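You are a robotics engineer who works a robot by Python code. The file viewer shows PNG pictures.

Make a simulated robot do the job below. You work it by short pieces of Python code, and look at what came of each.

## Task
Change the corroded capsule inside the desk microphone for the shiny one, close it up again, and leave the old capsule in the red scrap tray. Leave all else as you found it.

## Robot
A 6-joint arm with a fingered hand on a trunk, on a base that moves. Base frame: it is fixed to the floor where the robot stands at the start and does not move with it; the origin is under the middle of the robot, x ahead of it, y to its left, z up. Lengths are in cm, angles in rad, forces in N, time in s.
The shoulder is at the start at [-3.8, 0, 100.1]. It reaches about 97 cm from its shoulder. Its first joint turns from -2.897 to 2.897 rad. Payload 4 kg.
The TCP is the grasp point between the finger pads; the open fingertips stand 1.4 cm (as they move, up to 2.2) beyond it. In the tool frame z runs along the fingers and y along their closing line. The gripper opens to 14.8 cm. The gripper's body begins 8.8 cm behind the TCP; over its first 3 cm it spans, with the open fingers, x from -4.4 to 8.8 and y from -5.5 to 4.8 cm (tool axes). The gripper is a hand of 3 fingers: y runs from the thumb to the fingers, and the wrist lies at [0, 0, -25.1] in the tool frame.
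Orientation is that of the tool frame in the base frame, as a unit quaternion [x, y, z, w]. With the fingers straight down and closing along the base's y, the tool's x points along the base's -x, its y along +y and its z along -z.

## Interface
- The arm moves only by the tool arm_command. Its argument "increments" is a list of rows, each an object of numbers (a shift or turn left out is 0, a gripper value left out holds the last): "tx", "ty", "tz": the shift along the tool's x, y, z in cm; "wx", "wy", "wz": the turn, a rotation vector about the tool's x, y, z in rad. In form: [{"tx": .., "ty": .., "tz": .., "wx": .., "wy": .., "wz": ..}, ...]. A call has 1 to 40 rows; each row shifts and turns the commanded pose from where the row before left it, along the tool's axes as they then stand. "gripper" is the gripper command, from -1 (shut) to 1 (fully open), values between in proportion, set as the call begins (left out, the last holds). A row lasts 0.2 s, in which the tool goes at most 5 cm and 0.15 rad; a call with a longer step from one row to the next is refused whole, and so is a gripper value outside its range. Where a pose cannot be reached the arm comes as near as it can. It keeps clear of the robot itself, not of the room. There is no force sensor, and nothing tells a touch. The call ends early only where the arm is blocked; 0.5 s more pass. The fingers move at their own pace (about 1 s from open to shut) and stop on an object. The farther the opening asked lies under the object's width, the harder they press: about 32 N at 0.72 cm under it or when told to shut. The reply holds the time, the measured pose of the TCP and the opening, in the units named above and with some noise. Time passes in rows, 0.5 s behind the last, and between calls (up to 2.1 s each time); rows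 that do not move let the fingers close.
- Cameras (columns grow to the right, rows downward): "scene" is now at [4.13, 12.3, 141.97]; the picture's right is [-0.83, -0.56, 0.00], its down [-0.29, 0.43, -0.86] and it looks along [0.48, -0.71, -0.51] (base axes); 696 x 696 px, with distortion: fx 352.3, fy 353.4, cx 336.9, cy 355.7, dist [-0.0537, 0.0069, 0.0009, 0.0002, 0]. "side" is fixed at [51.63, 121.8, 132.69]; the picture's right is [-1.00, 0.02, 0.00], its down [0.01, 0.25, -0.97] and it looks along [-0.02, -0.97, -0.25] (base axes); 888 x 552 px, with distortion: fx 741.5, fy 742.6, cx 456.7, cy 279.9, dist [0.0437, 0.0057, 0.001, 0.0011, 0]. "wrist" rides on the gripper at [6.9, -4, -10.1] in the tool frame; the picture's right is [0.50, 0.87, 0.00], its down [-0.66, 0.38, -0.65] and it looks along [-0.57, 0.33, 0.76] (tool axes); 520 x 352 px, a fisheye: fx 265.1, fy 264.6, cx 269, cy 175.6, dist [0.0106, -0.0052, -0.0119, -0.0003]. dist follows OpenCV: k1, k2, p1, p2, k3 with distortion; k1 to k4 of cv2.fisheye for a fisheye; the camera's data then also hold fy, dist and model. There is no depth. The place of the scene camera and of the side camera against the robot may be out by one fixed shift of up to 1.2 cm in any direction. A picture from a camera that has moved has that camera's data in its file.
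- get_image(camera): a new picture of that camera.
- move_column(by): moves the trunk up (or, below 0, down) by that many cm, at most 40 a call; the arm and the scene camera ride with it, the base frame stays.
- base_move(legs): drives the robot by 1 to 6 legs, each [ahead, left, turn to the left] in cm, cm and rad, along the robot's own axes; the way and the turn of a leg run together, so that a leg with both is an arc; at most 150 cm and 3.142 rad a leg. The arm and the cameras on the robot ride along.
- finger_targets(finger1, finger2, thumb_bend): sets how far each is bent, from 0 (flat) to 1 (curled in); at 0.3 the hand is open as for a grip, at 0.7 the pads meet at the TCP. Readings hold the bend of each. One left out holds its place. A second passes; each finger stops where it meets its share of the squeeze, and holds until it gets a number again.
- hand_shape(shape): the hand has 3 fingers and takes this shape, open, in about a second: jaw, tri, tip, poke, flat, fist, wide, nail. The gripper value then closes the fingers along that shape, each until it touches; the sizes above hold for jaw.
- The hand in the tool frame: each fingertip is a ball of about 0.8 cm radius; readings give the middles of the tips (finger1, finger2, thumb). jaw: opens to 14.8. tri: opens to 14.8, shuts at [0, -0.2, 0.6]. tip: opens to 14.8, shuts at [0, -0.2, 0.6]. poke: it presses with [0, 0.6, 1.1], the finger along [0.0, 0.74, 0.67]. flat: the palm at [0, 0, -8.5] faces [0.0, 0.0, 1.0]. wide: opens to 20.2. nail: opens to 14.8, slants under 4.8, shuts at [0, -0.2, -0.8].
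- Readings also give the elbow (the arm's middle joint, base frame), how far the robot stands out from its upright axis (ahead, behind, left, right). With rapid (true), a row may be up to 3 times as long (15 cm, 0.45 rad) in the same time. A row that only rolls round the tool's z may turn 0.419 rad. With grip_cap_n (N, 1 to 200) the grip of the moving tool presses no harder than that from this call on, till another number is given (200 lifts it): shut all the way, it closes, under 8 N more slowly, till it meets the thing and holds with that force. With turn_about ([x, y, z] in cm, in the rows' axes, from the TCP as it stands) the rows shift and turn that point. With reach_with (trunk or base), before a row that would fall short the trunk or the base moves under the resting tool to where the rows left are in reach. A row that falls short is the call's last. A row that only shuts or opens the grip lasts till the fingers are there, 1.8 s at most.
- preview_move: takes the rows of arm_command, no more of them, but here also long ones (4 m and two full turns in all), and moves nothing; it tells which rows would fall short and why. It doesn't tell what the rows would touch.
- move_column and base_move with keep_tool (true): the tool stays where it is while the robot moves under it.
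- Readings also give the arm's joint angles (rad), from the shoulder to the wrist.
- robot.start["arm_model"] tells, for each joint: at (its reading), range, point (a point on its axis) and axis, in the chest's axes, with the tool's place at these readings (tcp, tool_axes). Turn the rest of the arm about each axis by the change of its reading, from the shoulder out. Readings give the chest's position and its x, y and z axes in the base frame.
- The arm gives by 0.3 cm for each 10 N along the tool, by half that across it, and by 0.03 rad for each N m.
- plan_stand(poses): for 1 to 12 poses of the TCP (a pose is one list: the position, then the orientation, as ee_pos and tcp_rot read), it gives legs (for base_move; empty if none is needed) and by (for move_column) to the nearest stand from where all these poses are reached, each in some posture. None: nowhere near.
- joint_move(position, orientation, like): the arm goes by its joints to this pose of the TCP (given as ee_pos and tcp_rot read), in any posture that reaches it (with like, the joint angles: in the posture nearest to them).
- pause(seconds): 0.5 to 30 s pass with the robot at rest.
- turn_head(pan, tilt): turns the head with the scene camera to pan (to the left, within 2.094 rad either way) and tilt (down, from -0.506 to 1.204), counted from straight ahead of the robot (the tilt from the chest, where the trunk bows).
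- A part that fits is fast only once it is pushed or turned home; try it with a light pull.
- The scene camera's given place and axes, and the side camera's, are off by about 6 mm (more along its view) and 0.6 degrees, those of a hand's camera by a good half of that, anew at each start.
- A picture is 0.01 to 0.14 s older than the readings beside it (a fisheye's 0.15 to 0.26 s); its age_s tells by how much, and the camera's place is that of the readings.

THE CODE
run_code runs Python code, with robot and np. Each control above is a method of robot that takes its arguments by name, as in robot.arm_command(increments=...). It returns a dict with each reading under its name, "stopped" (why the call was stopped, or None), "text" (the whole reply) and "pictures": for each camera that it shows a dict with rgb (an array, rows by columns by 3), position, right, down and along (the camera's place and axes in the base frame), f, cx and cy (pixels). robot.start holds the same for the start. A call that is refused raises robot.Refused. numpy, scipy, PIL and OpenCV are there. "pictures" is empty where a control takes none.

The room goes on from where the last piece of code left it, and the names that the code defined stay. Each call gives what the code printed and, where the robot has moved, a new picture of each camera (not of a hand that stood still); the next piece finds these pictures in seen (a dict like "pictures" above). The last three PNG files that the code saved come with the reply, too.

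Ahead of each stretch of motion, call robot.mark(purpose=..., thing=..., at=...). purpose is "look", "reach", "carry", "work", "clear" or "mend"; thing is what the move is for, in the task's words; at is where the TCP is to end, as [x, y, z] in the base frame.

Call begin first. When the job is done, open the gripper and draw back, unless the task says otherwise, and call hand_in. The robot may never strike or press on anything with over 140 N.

Request:
begin()

```text
The code runs in /workdir/runs/start0.
time: 0.0
ee_pos: [9.78, -37.56, 116.28]
tcp_rot: [0.001, 1.0, 0.0, 0.0]
grip_width: 14.81
shape: jaw
bend: [0.3, 0.3, 0.3]
fingertips: [[7.06, 4.13, 0.64], [-7.11, 4.14, 0.62], [-0.04, -8.24, 0.64]]
joint angles: [1.435, -0.005, 0.0, 1.524, 0.195, 1.595, -2.998]
elbow: [3.98, -3.62, 136.8]
trunk travel left (down, up): [-15.0, 16.7]
robot x, y, heading: [-0.38, 0.08, -0.001]
stands out: [26.0, 31.6, 36.0, 46.7]
chest position: [-6.79, 0.04, 100.53]
chest axes: [[0.9806, 0.0, -0.196], [0.0, 1.0, 0.0], [0.196, 0.0, 0.9806]]
head pan, tilt: [-0.972, 0.541]
at 0 s; pictures: scene, wrist, side
```

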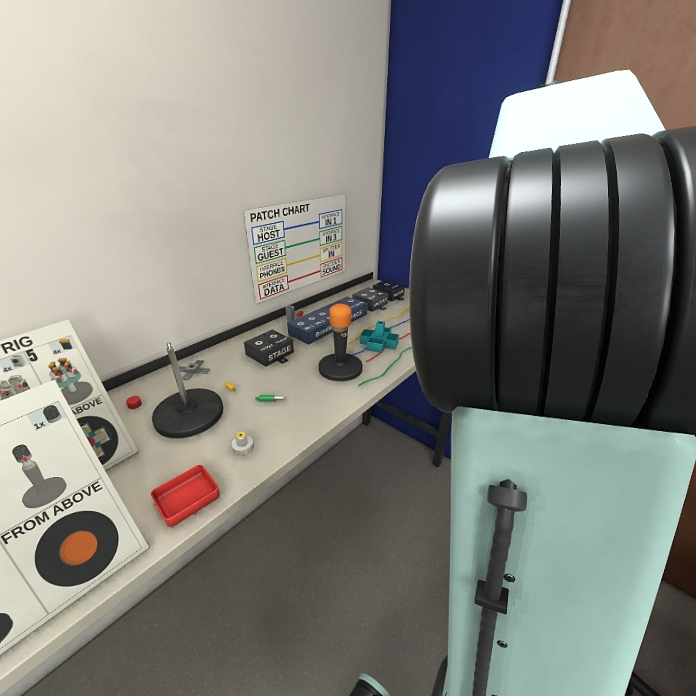

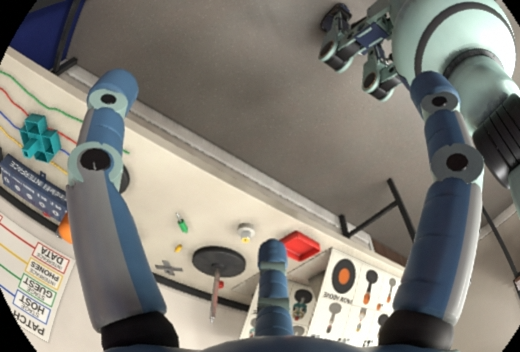

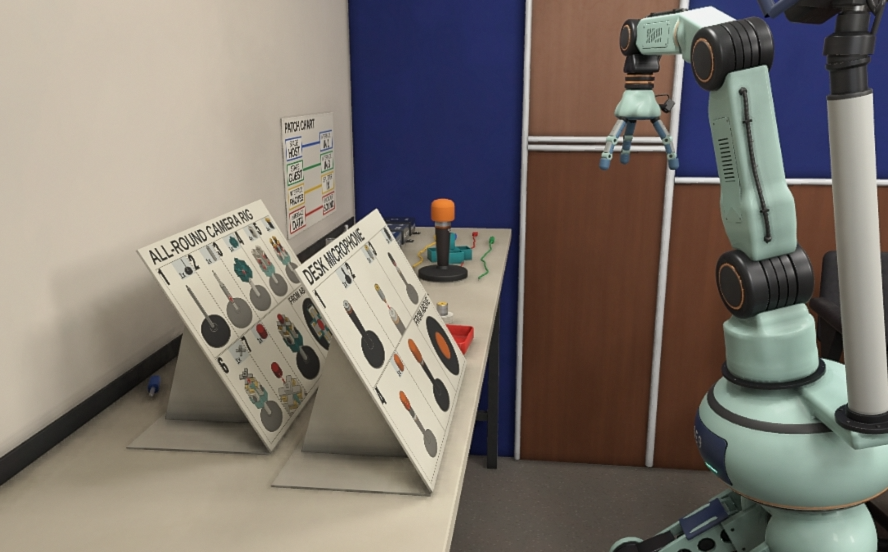

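```python
import cv2, json
from PIL import Image
print(robot.start.keys())
for k,v in robot.start.items():
    if k not in ('pictures','text'): print(k, v)
P=robot.start['pictures']
for c,p in P.items():
    print(c,{k:v for k,v in p.items() if k!='rgb'})
def crop(p,box,s,name):
    im=Image.fromarray(p['rgb'] if isinstance(p,dict) else p).crop(box)
    im=im.resize((int(im.width*s),int(im.height*s)),Image.LANCZOS); im.save(name)
crop(P['scene'],(130,280,430,540),3.5,'a.png')
crop(P['side'],(270,180,520,510),3.5,'b.png')
crop(P['scene'],(0,310,200,660),3,'c.png')
```

```text
dict_keys(['stopped', 'text', 'time', 'ee_pos', 'tcp_rot', 'grip_width', 'shape', 'bend', 'fingertips', 'joint angles', 'elbow', 'trunk travel left (down, up)', 'robot x, y, heading', 'stands out', 'chest position', 'chest axes', 'head pan, tilt', 'pictures', 'arm_model'])
stopped None
time 0.0
ee_pos [9.78, -37.56, 116.28]
tcp_rot [0.001, 1.0, 0.0, 0.0]
grip_width 14.81
shape jaw
bend [0.3, 0.3, 0.3]
fingertips [[7.06, 4.13, 0.64], [-7.11, 4.14, 0.62], [-0.04, -8.24, 0.64]]
joint angles [1.435, -0.005, 0.0, 1.524, 0.195, 1.595, -2.998]
elbow [3.98, -3.62, 136.8]
trunk travel left (down, up) [-15.0, 16.7]
robot x, y, heading [-0.38, 0.08, -0.001]
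stands out [26.0, 31.6, 36.0, 46.7]
chest position [-6.79, 0.04, 100.53]
chest axes [[0.9806, 0.0, -0.196], [0.0, 1.0, 0.0], [0.196, 0.0, 0.9806]]
head pan, tilt [-0.972, 0.541]
arm_model {'at': [1.43536, -0.00506, 0.0, 1.52332, 0.19583, 1.59575, -2.999], 'range': [[-2.86234, 2.86234], [-1.46608, 2.05949], [0.0, 0.0], [0.03491, 2.56563], [-2.86234, 2.86234], [-2.00713, 2.00713], [-3.00197, 3.00197]], 'point': [[3.0, 0.0, -16.75], [3.0, 0.0, 0.0], [2.99, 0.06, 11.23], [3.49, -3.58, 37.46], [4.95, -14.33, 41.83], [8.12, -37.58, 43.07], [9.49, -37.58, 36.2]], 'axis': [[0.0, 0.0, -1.0], [0.9908, 0.135, 0.0], [0.0, 0.0, 0.0], [0.9908, 0.135, 0.0], [0.1348, -0.9895, 0.0524], [0.9705, 0.1425, 0.1943], [0.1963, 0.0, -0.9805]], 'slides': [False, False, False, False, False, False, False], 'tcp': [13.04, -37.58, 18.49], 'tool_axes': [[-0.9805, -0.0004, -0.1963], [-0.0003, 1.0, -0.0001], [0.1963, 0.0, -0.9805]]}
scene {'position': array([  4.13,  12.3 , 141.97]), 'right': array([-0.8262, -0.5634,  0.    ]), 'down': array([-0.29  ,  0.4253, -0.8573]), 'along': array([ 0.4831, -0.7083, -0.5147]), 'f': 352.3, 'cx': 336.9, 'cy': 355.7, 'fy': 353.4, 'dist': array([-0.0537,  0.0069,  0.0009,  0.0002,  0.    ]), 'model': 'radial', 'age_s': 0.052}
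wrist {'position': array([  2.9 , -41.44, 126.32]), 'right': array([-5.008e-01,  8.655e-01, -7.000e-04]), 'down': array([0.6549, 0.3794, 0.6536]), 'along': array([ 0.5659,  0.3269, -0.7568]), 'f': 265.1, 'cx': 269.0, 'cy': 175.6, 'fy': 264.6, 'dist': array([ 0.0106, -0.0052, -0.0119, -0.0003]), 'model': 'fisheye', 'age_s': 0.215}
side {'position': array([ 51.63, 121.8 , 132.69]), 'right': array([-0.9997,  0.0239,  0.    ]), 'down': array([ 0.0059,  0.2489, -0.9685]), 'along': array([-0.0231, -0.9682, -0.249 ]), 'f': 741.5, 'cx': 456.7, 'cy': 279.9, 'fy': 742.6, 'dist': array([0.0437, 0.0057, 0.001 , 0.0011, 0.    ]), 'model': 'radial', 'age_s': 0.103}
at 0 s; pictures: a.png, b.png, c.png
```

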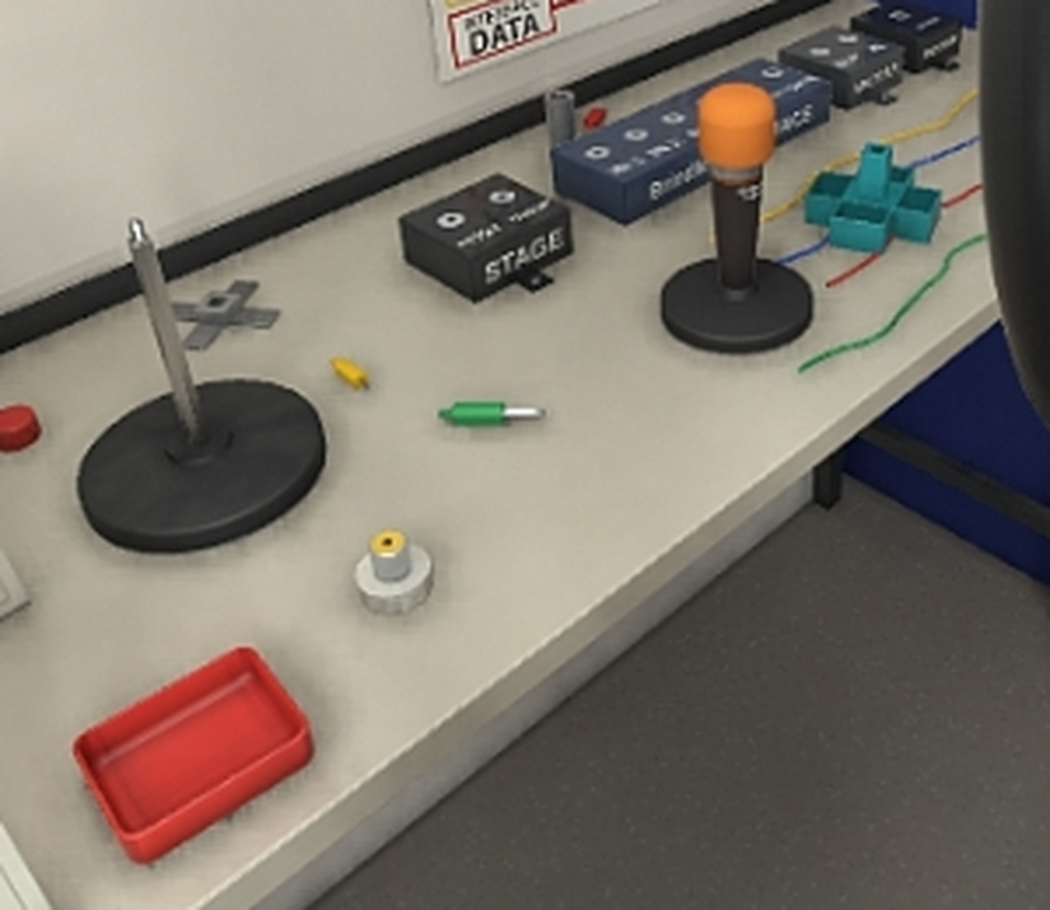

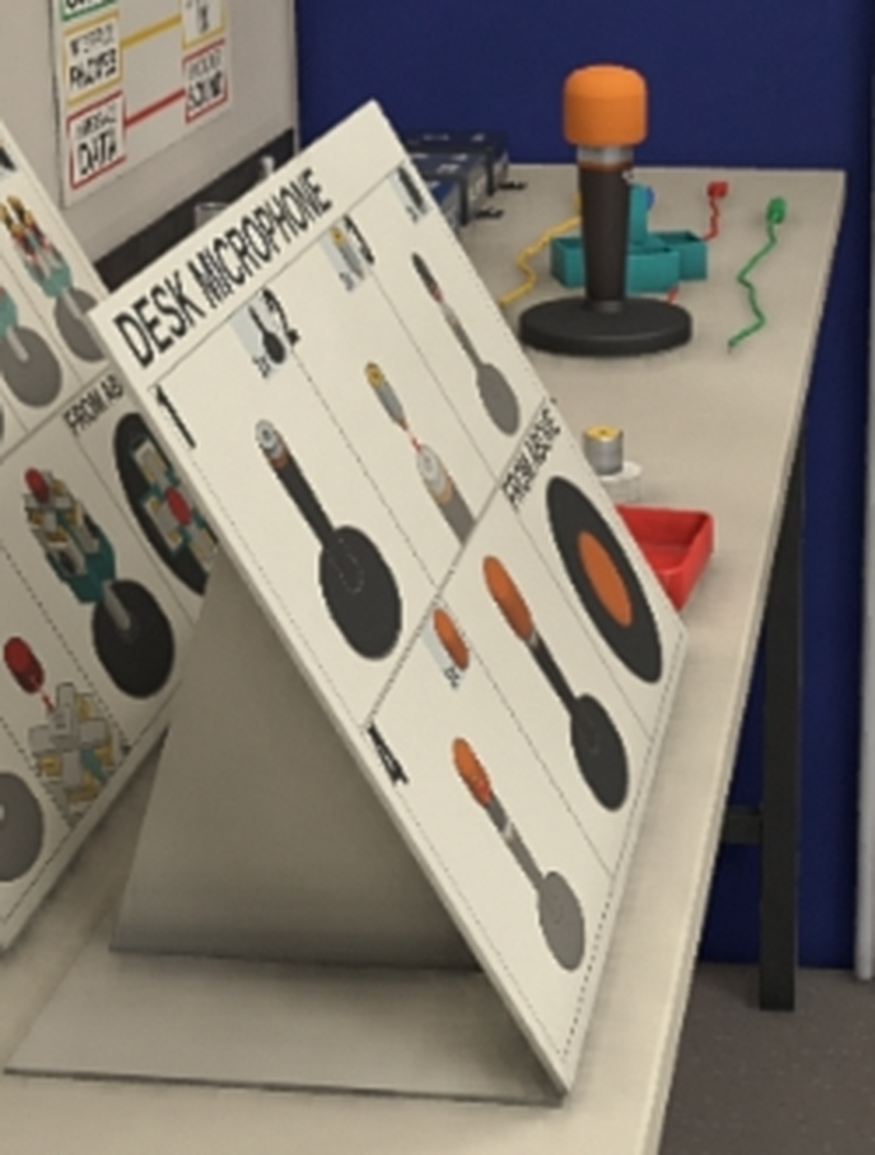

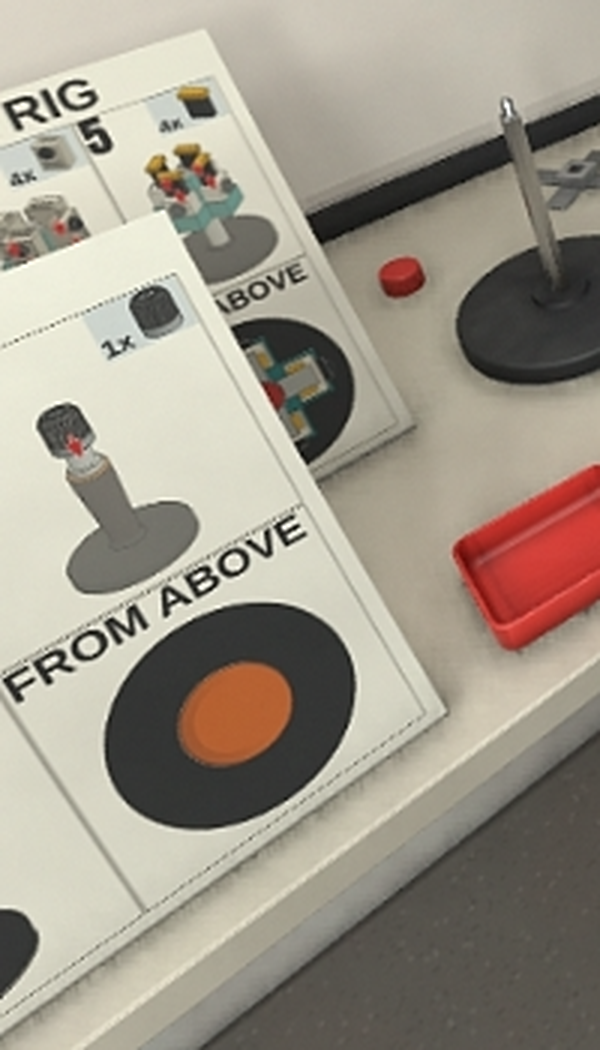

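```python
from scipy.spatial.transform import Rotation as Rot
def Kof(p): return np.array([[p['f'],0,p['cx']],[0,p.get('fy',p['f']),p['cy']],[0,0,1.]])
def Rof(p): return np.stack([p['right'],p['down'],p['along']],1)
def ray(p,u,v):
    pt=np.array([[[u,v]]],float)
    if p['model']=='fisheye': x=cv2.fisheye.undistortPoints(pt,Kof(p),np.array(p['dist'],float).reshape(4,1))[0,0]
    else: x=cv2.undistortPointsIter(pt,Kof(p),np.array(p['dist'],float),None,None,(3,50,1e-9))[0,0]
    d=Rof(p)@np.array([x[0],x[1],1.]); return np.array(p['position'],float),d/np.linalg.norm(d)
def proj(p,X):
    X=np.atleast_2d(np.array(X,float)); c=(X-p['position'])@Rof(p)
    if p['model']=='fisheye':
        r=np.hypot(c[:,0],c[:,1]); th=np.arctan2(r,c[:,2]); k=p['dist']
        td=th*(1+k[0]*th**2+k[1]*th**4+k[2]*th**6+k[3]*th**8)
        o=np.stack([p['f']*td*c[:,0]/r+p['cx'],p['fy']*td*c[:,1]/r+p['cy']],1)
    else: o=cv2.projectPoints(c.reshape(-1,1,3),np.zeros(3),np.zeros(3),Kof(p),np.array(p['dist'],float))[0][:,0]
    return o if len(o)>1 else o[0]
def onz(p,u,v,z):
    o,d=ray(p,u,v); return o+d*(z-o[2])/d[2]
def tri(*obs):
    A=np.zeros((3,3));b=np.zeros(3);L=[]
    for p,u,v in obs:
        o,d=ray(p,u,v);M=np.eye(3)-np.outer(d,d);A+=M;b+=M@o;L.append((o,M))
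    X=np.linalg.solve(A,b); return X,[round(float(np.linalg.norm(M@(X-o))),2) for o,M in L]
np.set_printoptions(precision=3,suppress=True)
S0=P['scene'];D0=P['side'];W0=P['wrist']
print('foam top',tri((S0,130+737/3.5,280+100/3.5),(D0,270+604/3.5,180+72/3.5)))
print('foam mid',tri((S0,130+737/3.5,280+130/3.5),(D0,270+604/3.5,180+108/3.5)))
print('stem foot',tri((S0,130+737/3.5,280+290/3.5),(D0,270+605/3.5,180+308/3.5)))
print('capsule top',tri((S0,130+388/3.5,280+541/3.5),(D0,270+602/3.5,180+433/3.5)))
print('capsule top',tri((S0,130+388/3.5,280+541/3.5),(D0,270+602/3.5,180+433/3.5),(W0,246,239)))
robot.mark(purpose='look',thing='desk microphone instruction board',at=[9.78,-37.56,116.28])
r=robot.turn_head(pan=0.0,tilt=0.7)
print(r['text'])
```

```text
foam top (array([ 50.613, -57.313, 106.172]), [0.36, 0.36])
foam mid (array([ 50.639, -57.393, 103.688]), [0.32, 0.32])
stem foot (array([ 50.666, -57.613,  89.446]), [0.21, 0.21])
capsule top (array([ 51.016, -20.968,  90.883]), [0.24, 0.24])
capsule top (array([ 50.644, -20.749,  90.583]), [0.28, 0.75, 1.02])
time: 1.6
ee_pos: [9.78, -37.56, 116.28]
tcp_rot: [0.001, 1.0, 0.0, 0.0]
grip_width: 14.81
shape: jaw
bend: [0.3, 0.3, 0.3]
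fingertips: [[7.06, 4.13, 0.64], [-7.11, 4.14, 0.62], [-0.04, -8.24, 0.64]]
joint angles: [1.435, -0.005, 0.0, 1.524, 0.195, 1.595, -2.998]
elbow: [3.98, -3.62, 136.8]
trunk travel left (down, up): [-15.0, 16.7]
robot x, y, heading: [-0.38, 0.08, -0.001]
stands out: [26.0, 31.6, 33.5, 46.7]
chest position: [-6.79, 0.04, 100.53]
chest axes: [[0.9806, 0.0, -0.196], [0.0, 1.0, 0.0], [0.196, 0.0, 0.9806]]
head pan, tilt: [-0.002, 0.698]
at 2 s; pictures: scene, wrist, side
```

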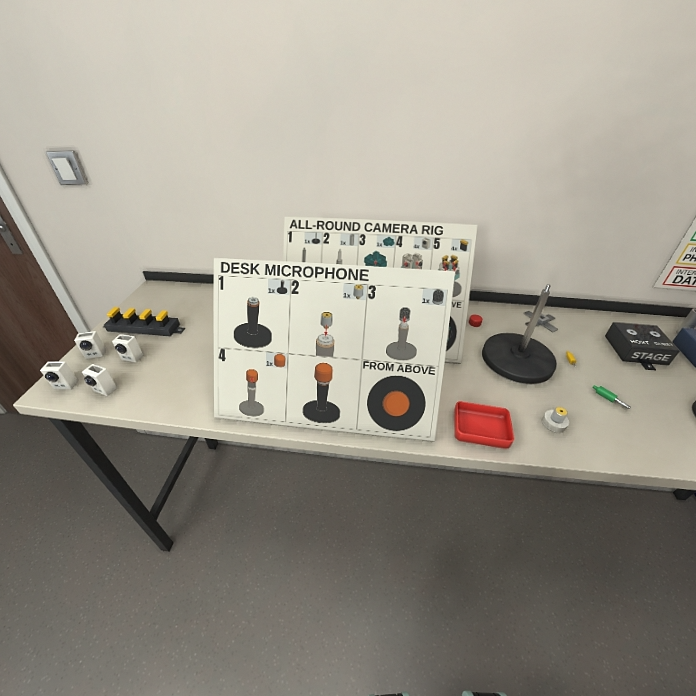

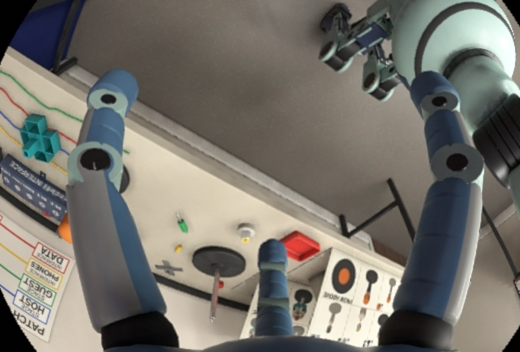

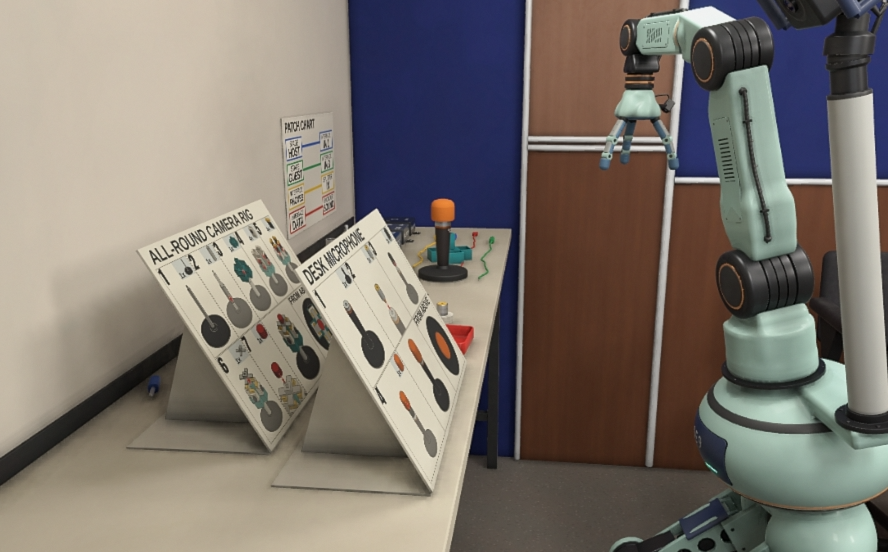

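```python
def avg(cam,n=8):
    ps=[robot.get_image(camera=cam)['pictures'][cam] for i in range(n)]
    p=dict(ps[-1]); p['rgb']=np.clip(np.mean([q['rgb'].astype(float) for q in ps],0)+.5,0,255).astype(np.uint8)
    for k in ('position','right','down','along'): p[k]=np.mean([q[k] for q in ps],0)
    return p
S1=avg('scene',6)
print({k:v for k,v in S1.items() if k!='rgb'})
crop(S1,(205,250,455,445),5,'a.png')
crop(S1,(290,275,450,365),8,'b.png')
crop(S1,(445,370,645,460),6,'c.png')
```

```text
{'position': array([  8.06,  20.99, 140.36]), 'right': array([-0.001, -1.   ,  0.   ]), 'down': array([-0.643,  0.001, -0.766]), 'along': array([ 0.766, -0.001, -0.643]), 'f': 352.3, 'cx': 336.9, 'cy': 355.7, 'fy': 353.4, 'dist': array([-0.054,  0.007,  0.001,  0.   ,  0.   ]), 'model': 'radial', 'age_s': 0.037}
at 2 s; pictures: a.png, b.png, c.png
```

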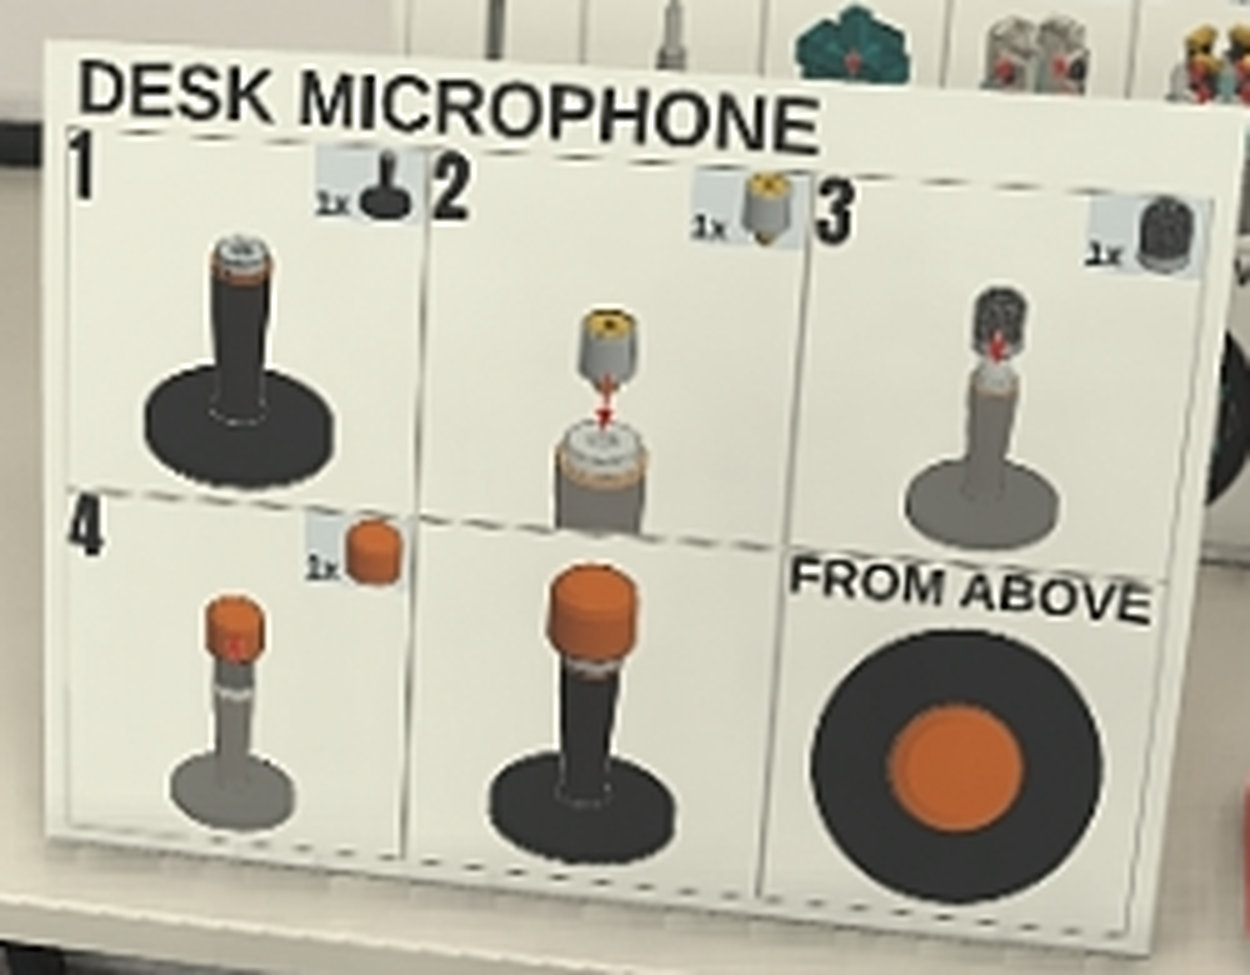

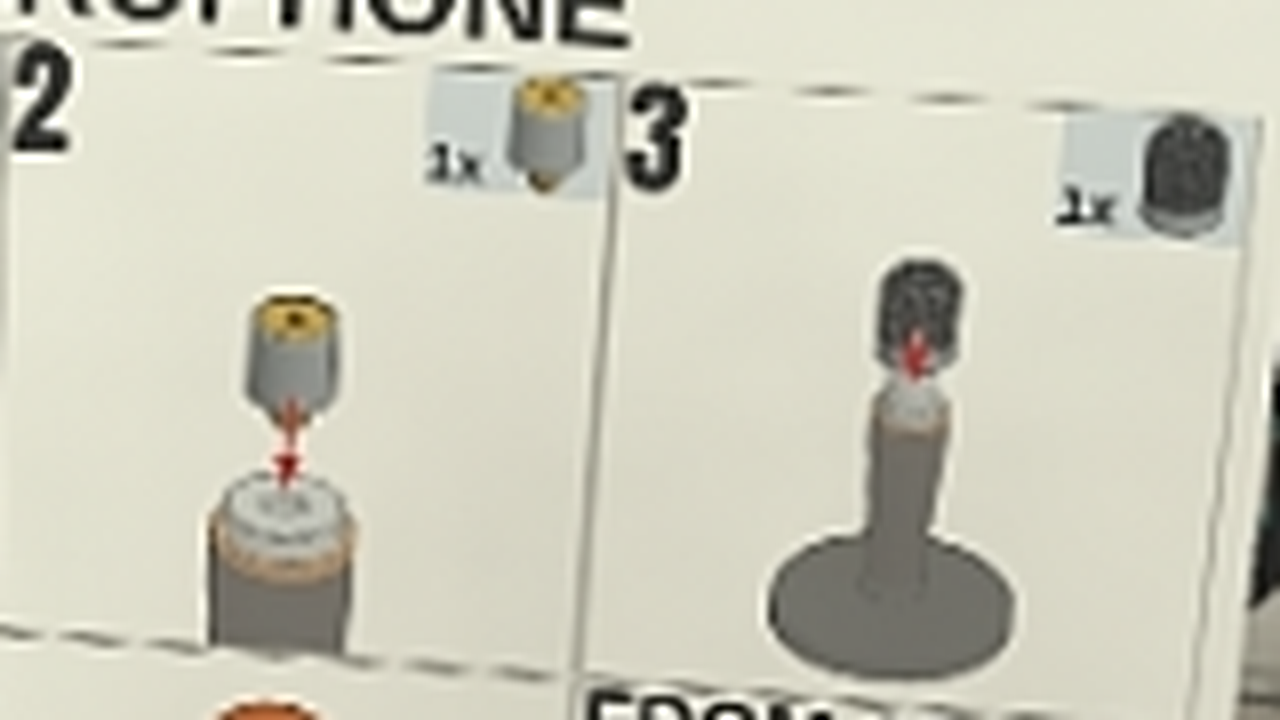

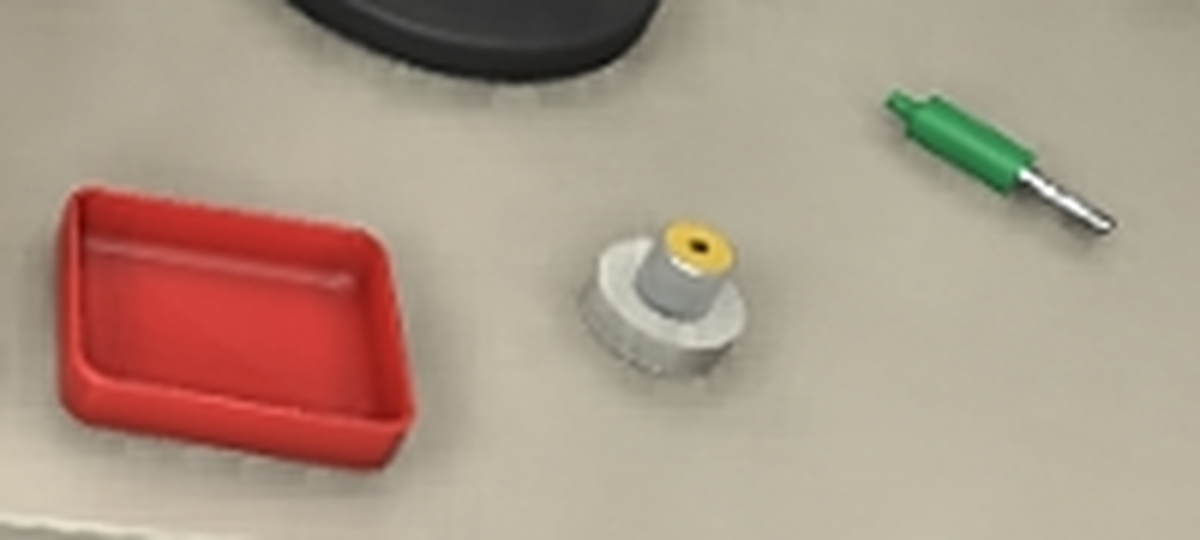

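```python
D1=avg('side',6)
crop(D1,(400,185,520,365),7,'a.png')
crop(S0,(300,290,385,390),11,'b.png')
crop(S0,(140,410,280,540),8,'c.png')
print('capsule top',tri((S0,130+388/3.5,280+541/3.5),(D0,270+602/3.5,180+433/3.5),(S1,445+699/6,370+246/6)))
print('pole top',tri((S0,130+137/3.5,280+222/3.5),(S1,548,285)))
```

```text
capsule top (array([ 50.993, -21.101,  90.85 ]), [0.26, 0.25, 0.14])
pole top (array([ 67.581, -19.773, 107.799]), [0.26, 0.26])
at 2 s; pictures: a.png, b.png, c.png
```

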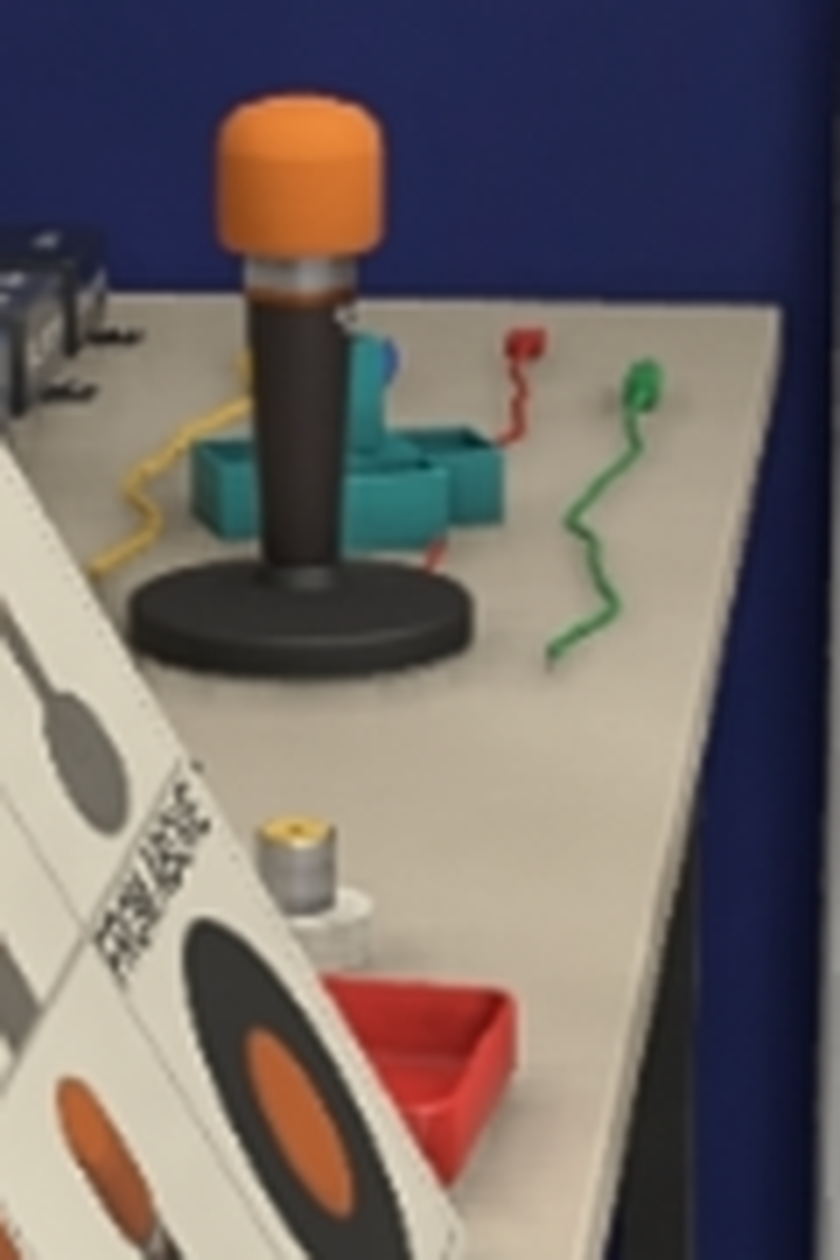

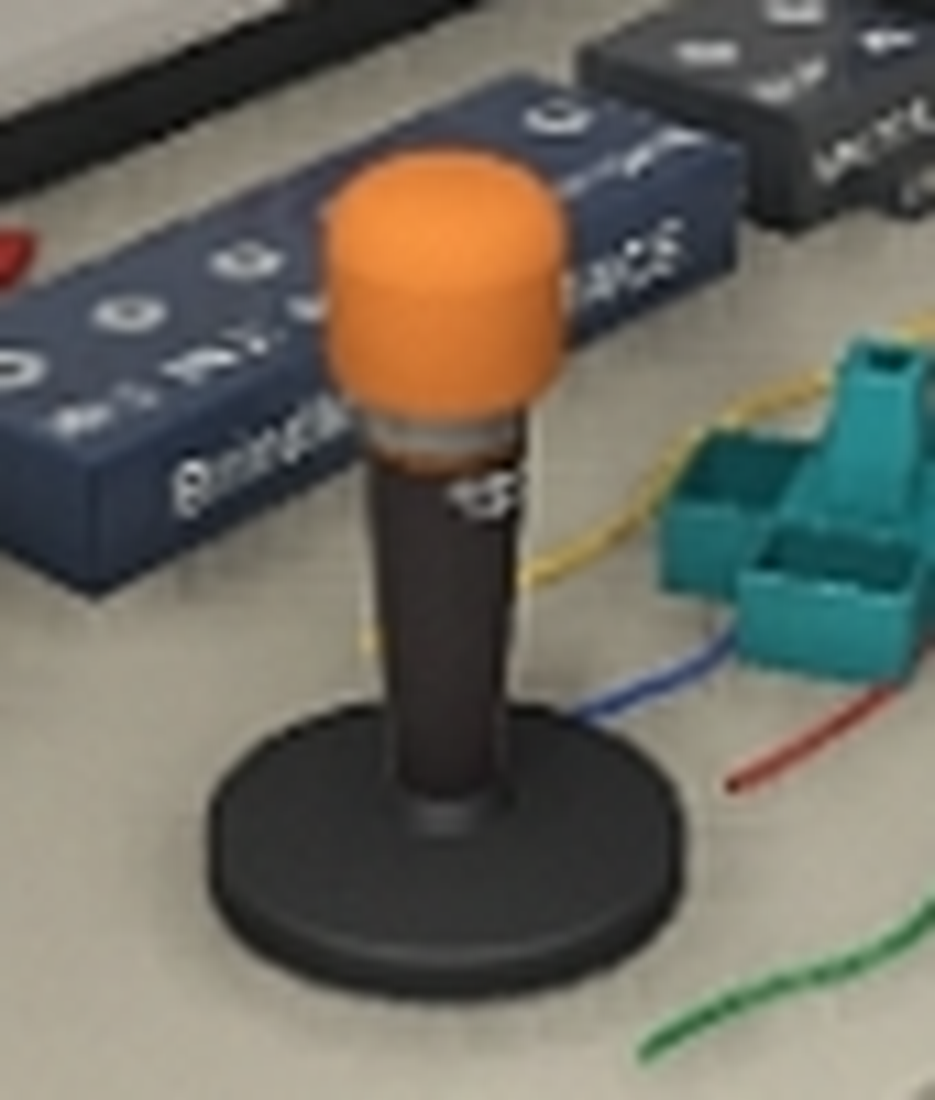

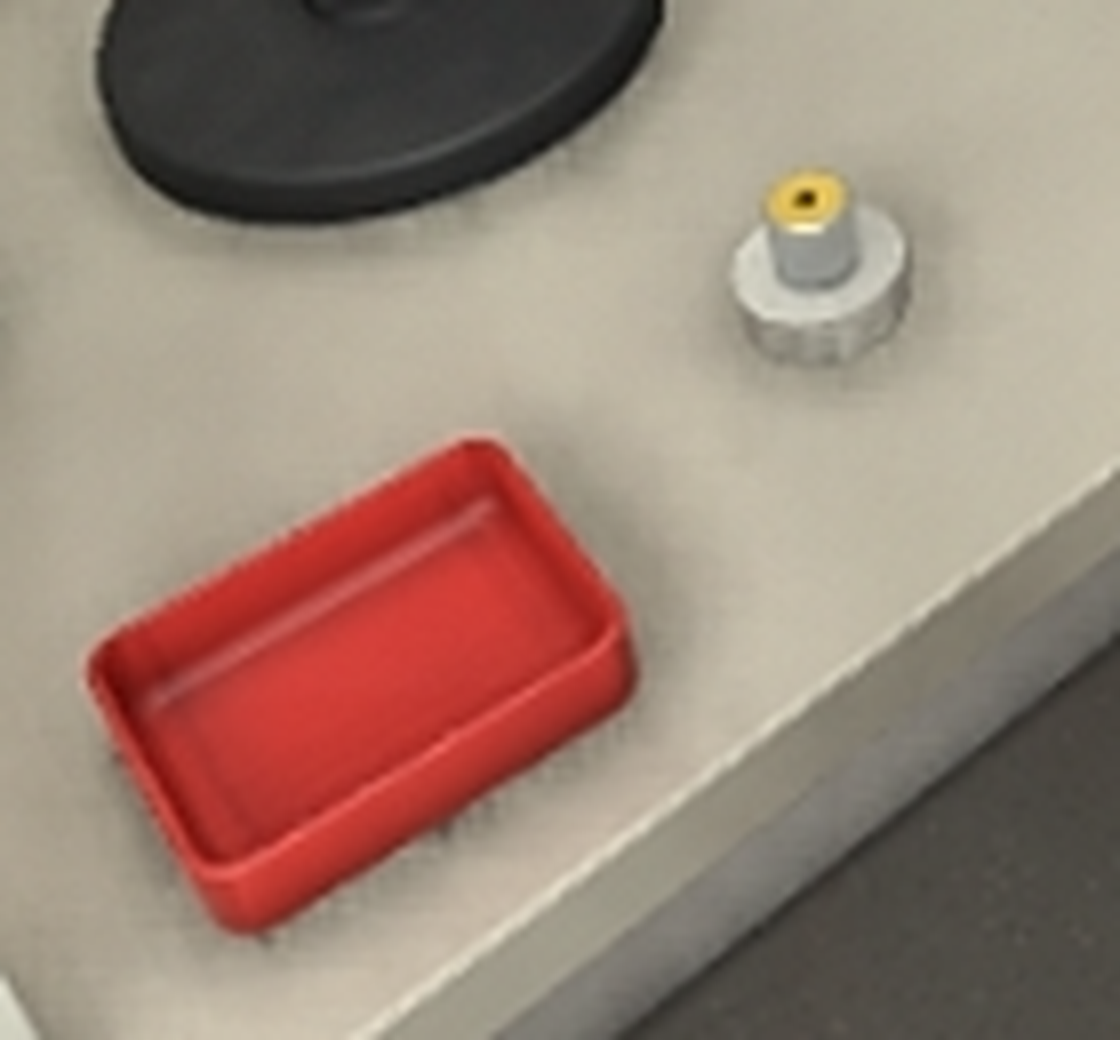

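```python
print('green cable end',tri((S0,300+645/11,290+1055/11),(D1,400+552/7,185+657/7)))
print('tray corner near -y',tri((S0,140+620/8,410+610/8),(D1,400+512/7,185+993/7),(S1,445+408/6,370+420/6)))
print('plug tip',tri((S0,130+543/3.5,280+412/3.5),(S1,445+1112/6,370+227/6)))
print('board corner',tri((S0,448/3,310+712/3),(D1,270+686/3.5,180+632/3.5),(S1,205+1150/5,250+952/5)))
zt=87.0
for n,(u,v) in dict(e1=(15,406),e2=(300,442),e3=(690,482)).items(): print(n,onz(S1,u,v,zt))
print(onz(S0,140+370/8,410+1035/8,zt),onz(S0,140+1115/8,410+468/8,zt),onz(S0,130+995/3.5,280+303/3.5,zt))
print('side edge',onz(D1,400+780/7,185+308/7,zt),onz(D1,400+590/7,185+1255/7,zt))
for u,v in [(480,440),(625,610),(215,875),(88,665)]: print('tray',onz(S0,140+u/8,410+v/8,89.5))
for n,(u,v) in dict(plug0=(440,413),plug1=(543,412),yel=(350,372),stageA=(475,298),stageB=(572,255),tab=(540,285),rig=(203,470),cable=(800,370),cross=(865,250)).items(): print(n,onz(S0,130+u/3.5,280+v/3.5,zt+0.5))
def Rdown(yaw):  # yaw: direction of tool x in the base frame
    x=np.array([np.cos(yaw),np.sin(yaw),0]);z=np.array([0,0,-1.]);return np.stack([x,np.cross(z,x),z],1)
def quat(R): return list(Rot.from_matrix(R).as_quat())
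for yaw in (np.pi,np.pi/2,-np.pi/2,0):
    q=quat(Rdown(yaw))
    poses=[[50.6,-57.4,113]+q,[50.6,-57.4,100]+q,[51,-21,89]+q,[48,-8,90]+q,[48,-42,89]+q]
    r=robot.plan_stand(poses=poses); print(yaw,r['text'])
```

```text
green cable end (array([ 41.915, -53.061,  87.782]), [0.21, 0.21])
tray corner near -y (array([ 45.37 , -10.041,  89.695]), [0.07, 0.05, 0.06])
plug tip (array([ 51.654, -35.581,  90.63 ]), [0.05, 0.05])
board corner (array([46.889,  3.234, 87.767]), [0.43, 0.43, 0.1])
e1 [55.422 88.402 87.   ]
e2 [47.138 27.706 87.   ]
e3 [ 37.954 -39.8    87.   ]
[43.253 -1.041 87.   ] [ 40.715 -21.04   87.   ] [ 33.819 -70.928  87.   ]
side edge [  27.303 -124.238   87.   ] [44.047  2.266 87.   ]
tray [ 52.21  -11.378  89.5  ]
tray [ 45.391 -10.114  89.5  ]
tray [47.096 -0.723 89.5  ]
tray [54.056 -2.131 89.5  ]
plug0 [ 60.517 -34.173  87.5  ]
plug1 [ 54.484 -38.458  87.5  ]
yel [ 69.761 -33.872  87.5  ]
stageA [ 69.243 -46.749  87.5  ]
stageB [ 67.149 -56.583  87.5  ]
tab [ 66.158 -51.296  87.5  ]
rig [ 69.308 -20.498  87.5  ]
cable [ 41.92  -53.231  87.5  ]
cross [ 46.487 -71.713  87.5  ]
3.141592653589793 legs: [[22.5, -22.5, 0.0]]
by: 10.0
1.5707963267948966 legs: [[22.5, -22.5, 0.0]]
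by: 10.0
-1.5707963267948966 legs: [[22.5, -30.0, 0.0]]
by: 0.0
0 legs: [[22.5, -22.5, 0.0]]
by: 10.0
at 2 s; pictures: scene, wrist, side
```

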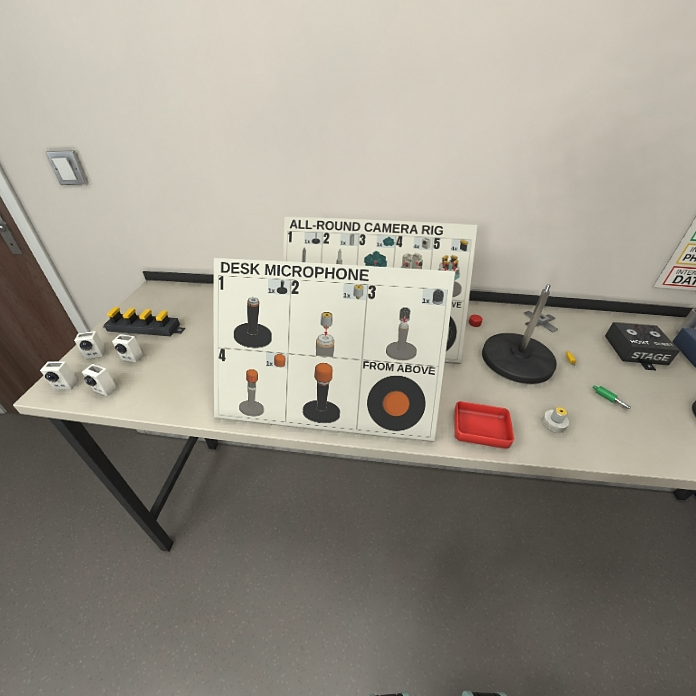

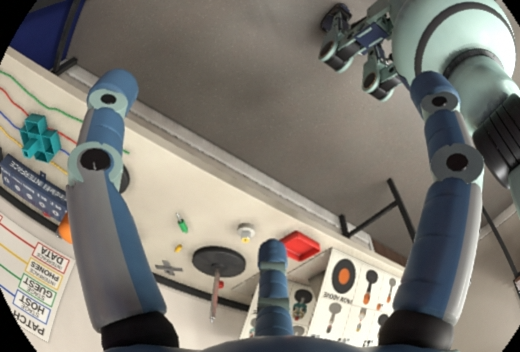

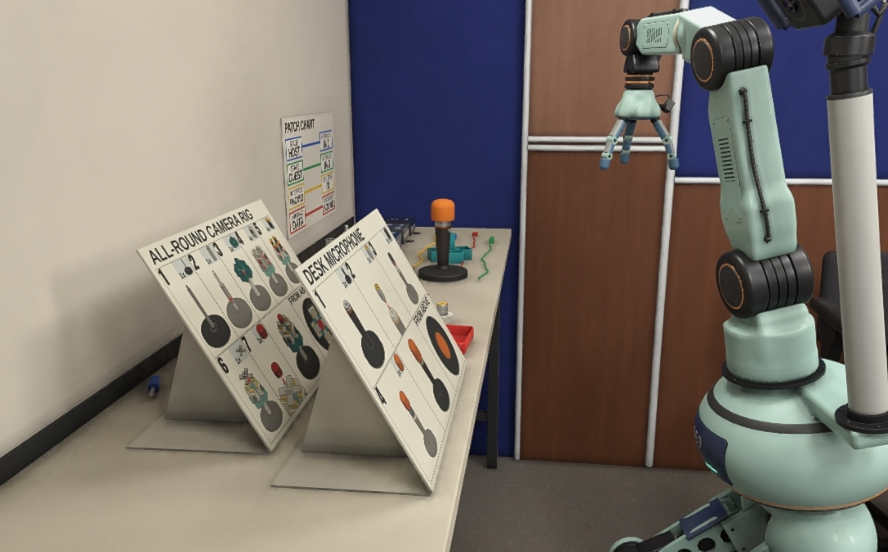

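```python
YAW=np.radians(195)
q=quat(Rdown(YAW))
pts=dict(michi=[50.6,-57.4,114],mic=[50.6,-57.4,100],cap=[51,-21,90],caphi=[51,-21,100],tray=[49.7,-6.5,91],trayhi=[49.7,-6.5,100],foam=[46.5,-44,91],gr=[47,-33,91])
for b in [(13,-28),(16,-28),(16,-33),(19,-30),(12,-35)]:
    out=[]
    for n,p in pts.items():
        r=robot.plan_stand(poses=[[p[0]-b[0],p[1]-b[1],p[2]]+q])
        out.append((n,r['text'].replace('\n',' ')))
    print(b); [print('   ',o) for o in out]
```

```text
(13, -28)
    ('michi', 'legs: [] by: 10.0')
    ('mic', 'legs: [] by: 0.0')
    ('cap', 'legs: [] by: 0.0')
    ('caphi', 'legs: [] by: 0.0')
    ('tray', 'legs: [] by: 0.0')
    ('trayhi', 'legs: [] by: 0.0')
    ('foam', 'legs: [] by: 0.0')
    ('gr', 'legs: [] by: 0.0')
(16, -28)
    ('michi', 'legs: [] by: 10.0')
    ('mic', 'legs: [] by: 0.0')
    ('cap', 'legs: [] by: 0.0')
    ('caphi', 'legs: [] by: 0.0')
    ('tray', 'legs: [] by: 0.0')
    ('trayhi', 'legs: [] by: 0.0')
    ('foam', 'legs: [] by: 0.0')
    ('gr', 'legs: [] by: 0.0')
(16, -33)
    ('michi', 'legs: [] by: 10.0')
    ('mic', 'legs: [] by: 0.0')
    ('cap', 'legs: [] by: 0.0')
    ('caphi', 'legs: [] by: 0.0')
    ('tray', 'legs: [] by: 0.0')
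    ('trayhi', 'legs: [] by: 0.0')
    ('foam', 'legs: [] by: 0.0')
    ('gr', 'legs: [] by: 0.0')
(19, -30)
    ('michi', 'legs: [] by: 10.0')
    ('mic', 'legs: [] by: 0.0')
    ('cap', 'legs: [] by: 0.0')
    ('caphi', 'legs: [] by: 0.0')
    ('tray', 'legs: [] by: 0.0')
    ('trayhi', 'legs: [] by: 0.0')
    ('foam', 'legs: [] by: 0.0')
    ('gr', 'legs: [] by: 0.0')
(12, -35)
    ('michi', 'legs: [] by: 10.0')
    ('mic', 'legs: [] by: 0.0')
    ('cap', 'legs: [] by: 0.0')
    ('caphi', 'legs: [] by: 0.0')
    ('tray', 'legs: [] by: 0.0')
    ('trayhi', 'legs: [] by: 0.0')
    ('foam', 'legs: [] by: 0.0')
    ('gr', 'legs: [] by: 0.0')
at 2 s; pictures: scene, wrist, side
```

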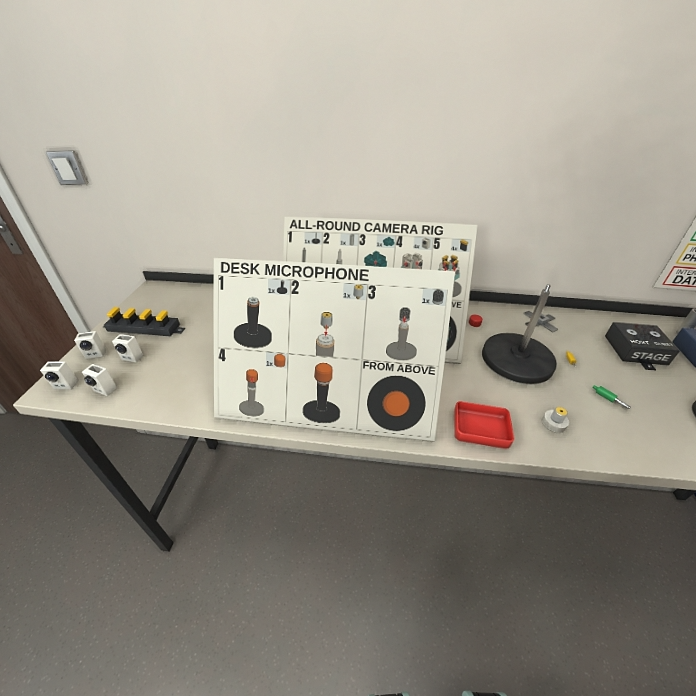

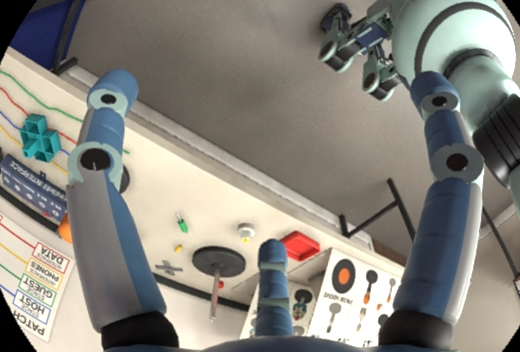

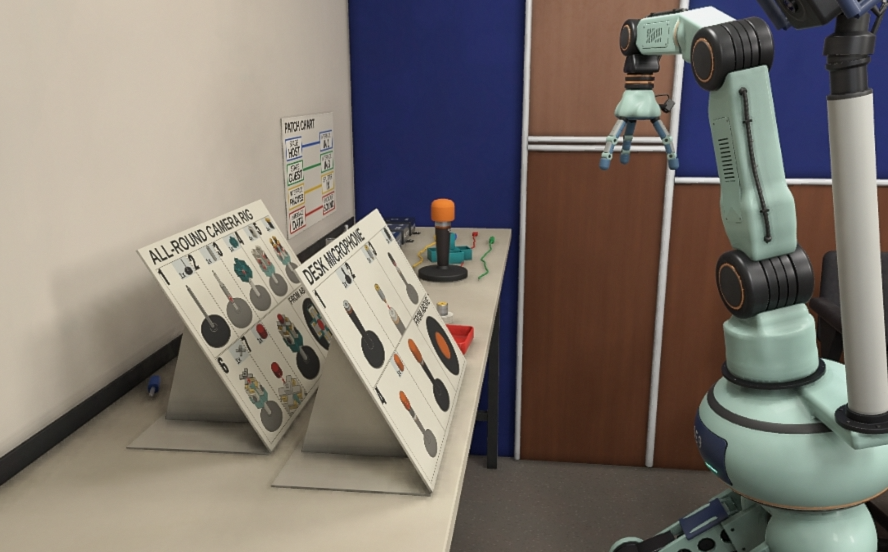

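```python
AM=robot.start['arm_model']
def fk_chest(qv):
    R=np.eye(3);t=np.zeros(3);J=[]
    for i in range(7):
        a=np.array(AM['axis'][i],float);p=np.array(AM['point'][i],float)
        J.append(R@p+t)
        if np.linalg.norm(a)<.5: continue
        Ri=Rot.from_rotvec(a/np.linalg.norm(a)*(qv[i]-AM['at'][i])).as_matrix()
        t=R@(p-Ri@p)+t;R=R@Ri
    return R@np.array(AM['tcp'])+t,R@np.array(AM['tool_axes']).T,J
from scipy.optimize import least_squares
def ik(p,R,cp,cA,q0=None):
    C=np.array(cA).T
    def f(x):
        qv=np.insert(x,2,0);t,Rt,J=fk_chest(qv)
        return np.r_[C@t+cp-p,20*Rot.from_matrix((C@Rt).T@R).as_rotvec()]
    x0=np.delete(q0 if q0 is not None else [0.3,0.3,0,1.3,0,1.4,-2],2)
    s=least_squares(f,x0);qv=np.insert(s.x,2,0)
    return qv,round(float(np.linalg.norm(s.fun)),2),C@fk_chest(qv)[2][3]+cp
cp0=np.array(robot.start['chest position']);cA0=robot.start['chest axes']
for b in [(16,-30)]:
    for n,p in pts.items(): print(n,*ik(np.array(p),Rdown(YAW),cp0+[b[0],b[1],0],cA0))
def rows_to(p0,R0,p1,R1,n):
    rows=[];rv=Rot.from_matrix(R0.T@R1).as_rotvec()
    Rp=R0
    for i in range(n):
        d=Rp.T@(np.array(p1)-p0)/n
        rows.append(dict(tx=d[0],ty=d[1],tz=d[2],wx=rv[0]/n,wy=rv[1]/n,wz=rv[2]/n))
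        Rp=Rp@Rot.from_rotvec(rv/n).as_matrix()
    return rows
p0=np.array(robot.start['ee_pos']);R0=Rot.from_quat(robot.start['tcp_rot']).as_matrix()
for z in (110,114,118):
    r=robot.preview_move(increments=rows_to(p0,R0,[50.6-16,-57.4+30,z],Rdown(YAW),8));print(z,r['text'])
```

```text
michi [ 0.74   0.088  0.     1.332  0.133  1.575 -2.563] 0.0 [ 24.524 -34.734 135.162]
mic [ 0.697  0.12   0.     1.691  0.136  1.182 -2.572] 0.0 [ 25.571 -35.27  134.699]
cap [-0.25   0.027  0.     2.095 -0.066  0.829 -1.543] 0.0 [ 24.052 -28.765 135.625]
caphi [-0.264 -0.101  0.     1.937 -0.057  1.116 -1.549] 0.0 [ 19.533 -29.956 136.845]
tray [-0.609  0.139  0.     1.937 -0.143  0.908 -1.145] 0.0 [ 26.504 -24.848 134.354]
trayhi [-0.634  0.038  0.     1.795 -0.127  1.152 -1.156] 0.0 [ 23.581 -26.863 135.664]
foam [ 0.431 -0.042  0.     2.169  0.11   0.838 -2.33 ] 0.0 [ 21.509 -30.893 136.382]
gr [ 0.098 -0.107  0.     2.233  0.026  0.819 -1.946] 0.0 [ 19.319 -29.937 136.887]
110 every row is in reach
fingertips at the last pose, as now bent (base frame): [[26.6, -25.3, 109.3], [40.3, -21.6, 109.3], [36.6, -35.3, 109.3]]
114 every row is in reach
fingertips at the last pose, as now bent (base frame): [[26.6, -25.3, 113.3], [40.3, -21.6, 113.3], [36.6, -35.3, 113.3]]
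118 every row is in reach
fingertips at the last pose, as now bent (base frame): [[26.6, -25.3, 117.3], [40.3, -21.6, 117.3], [36.6, -35.3, 117.3]]
at 2 s; pictures: scene, wrist, side
```

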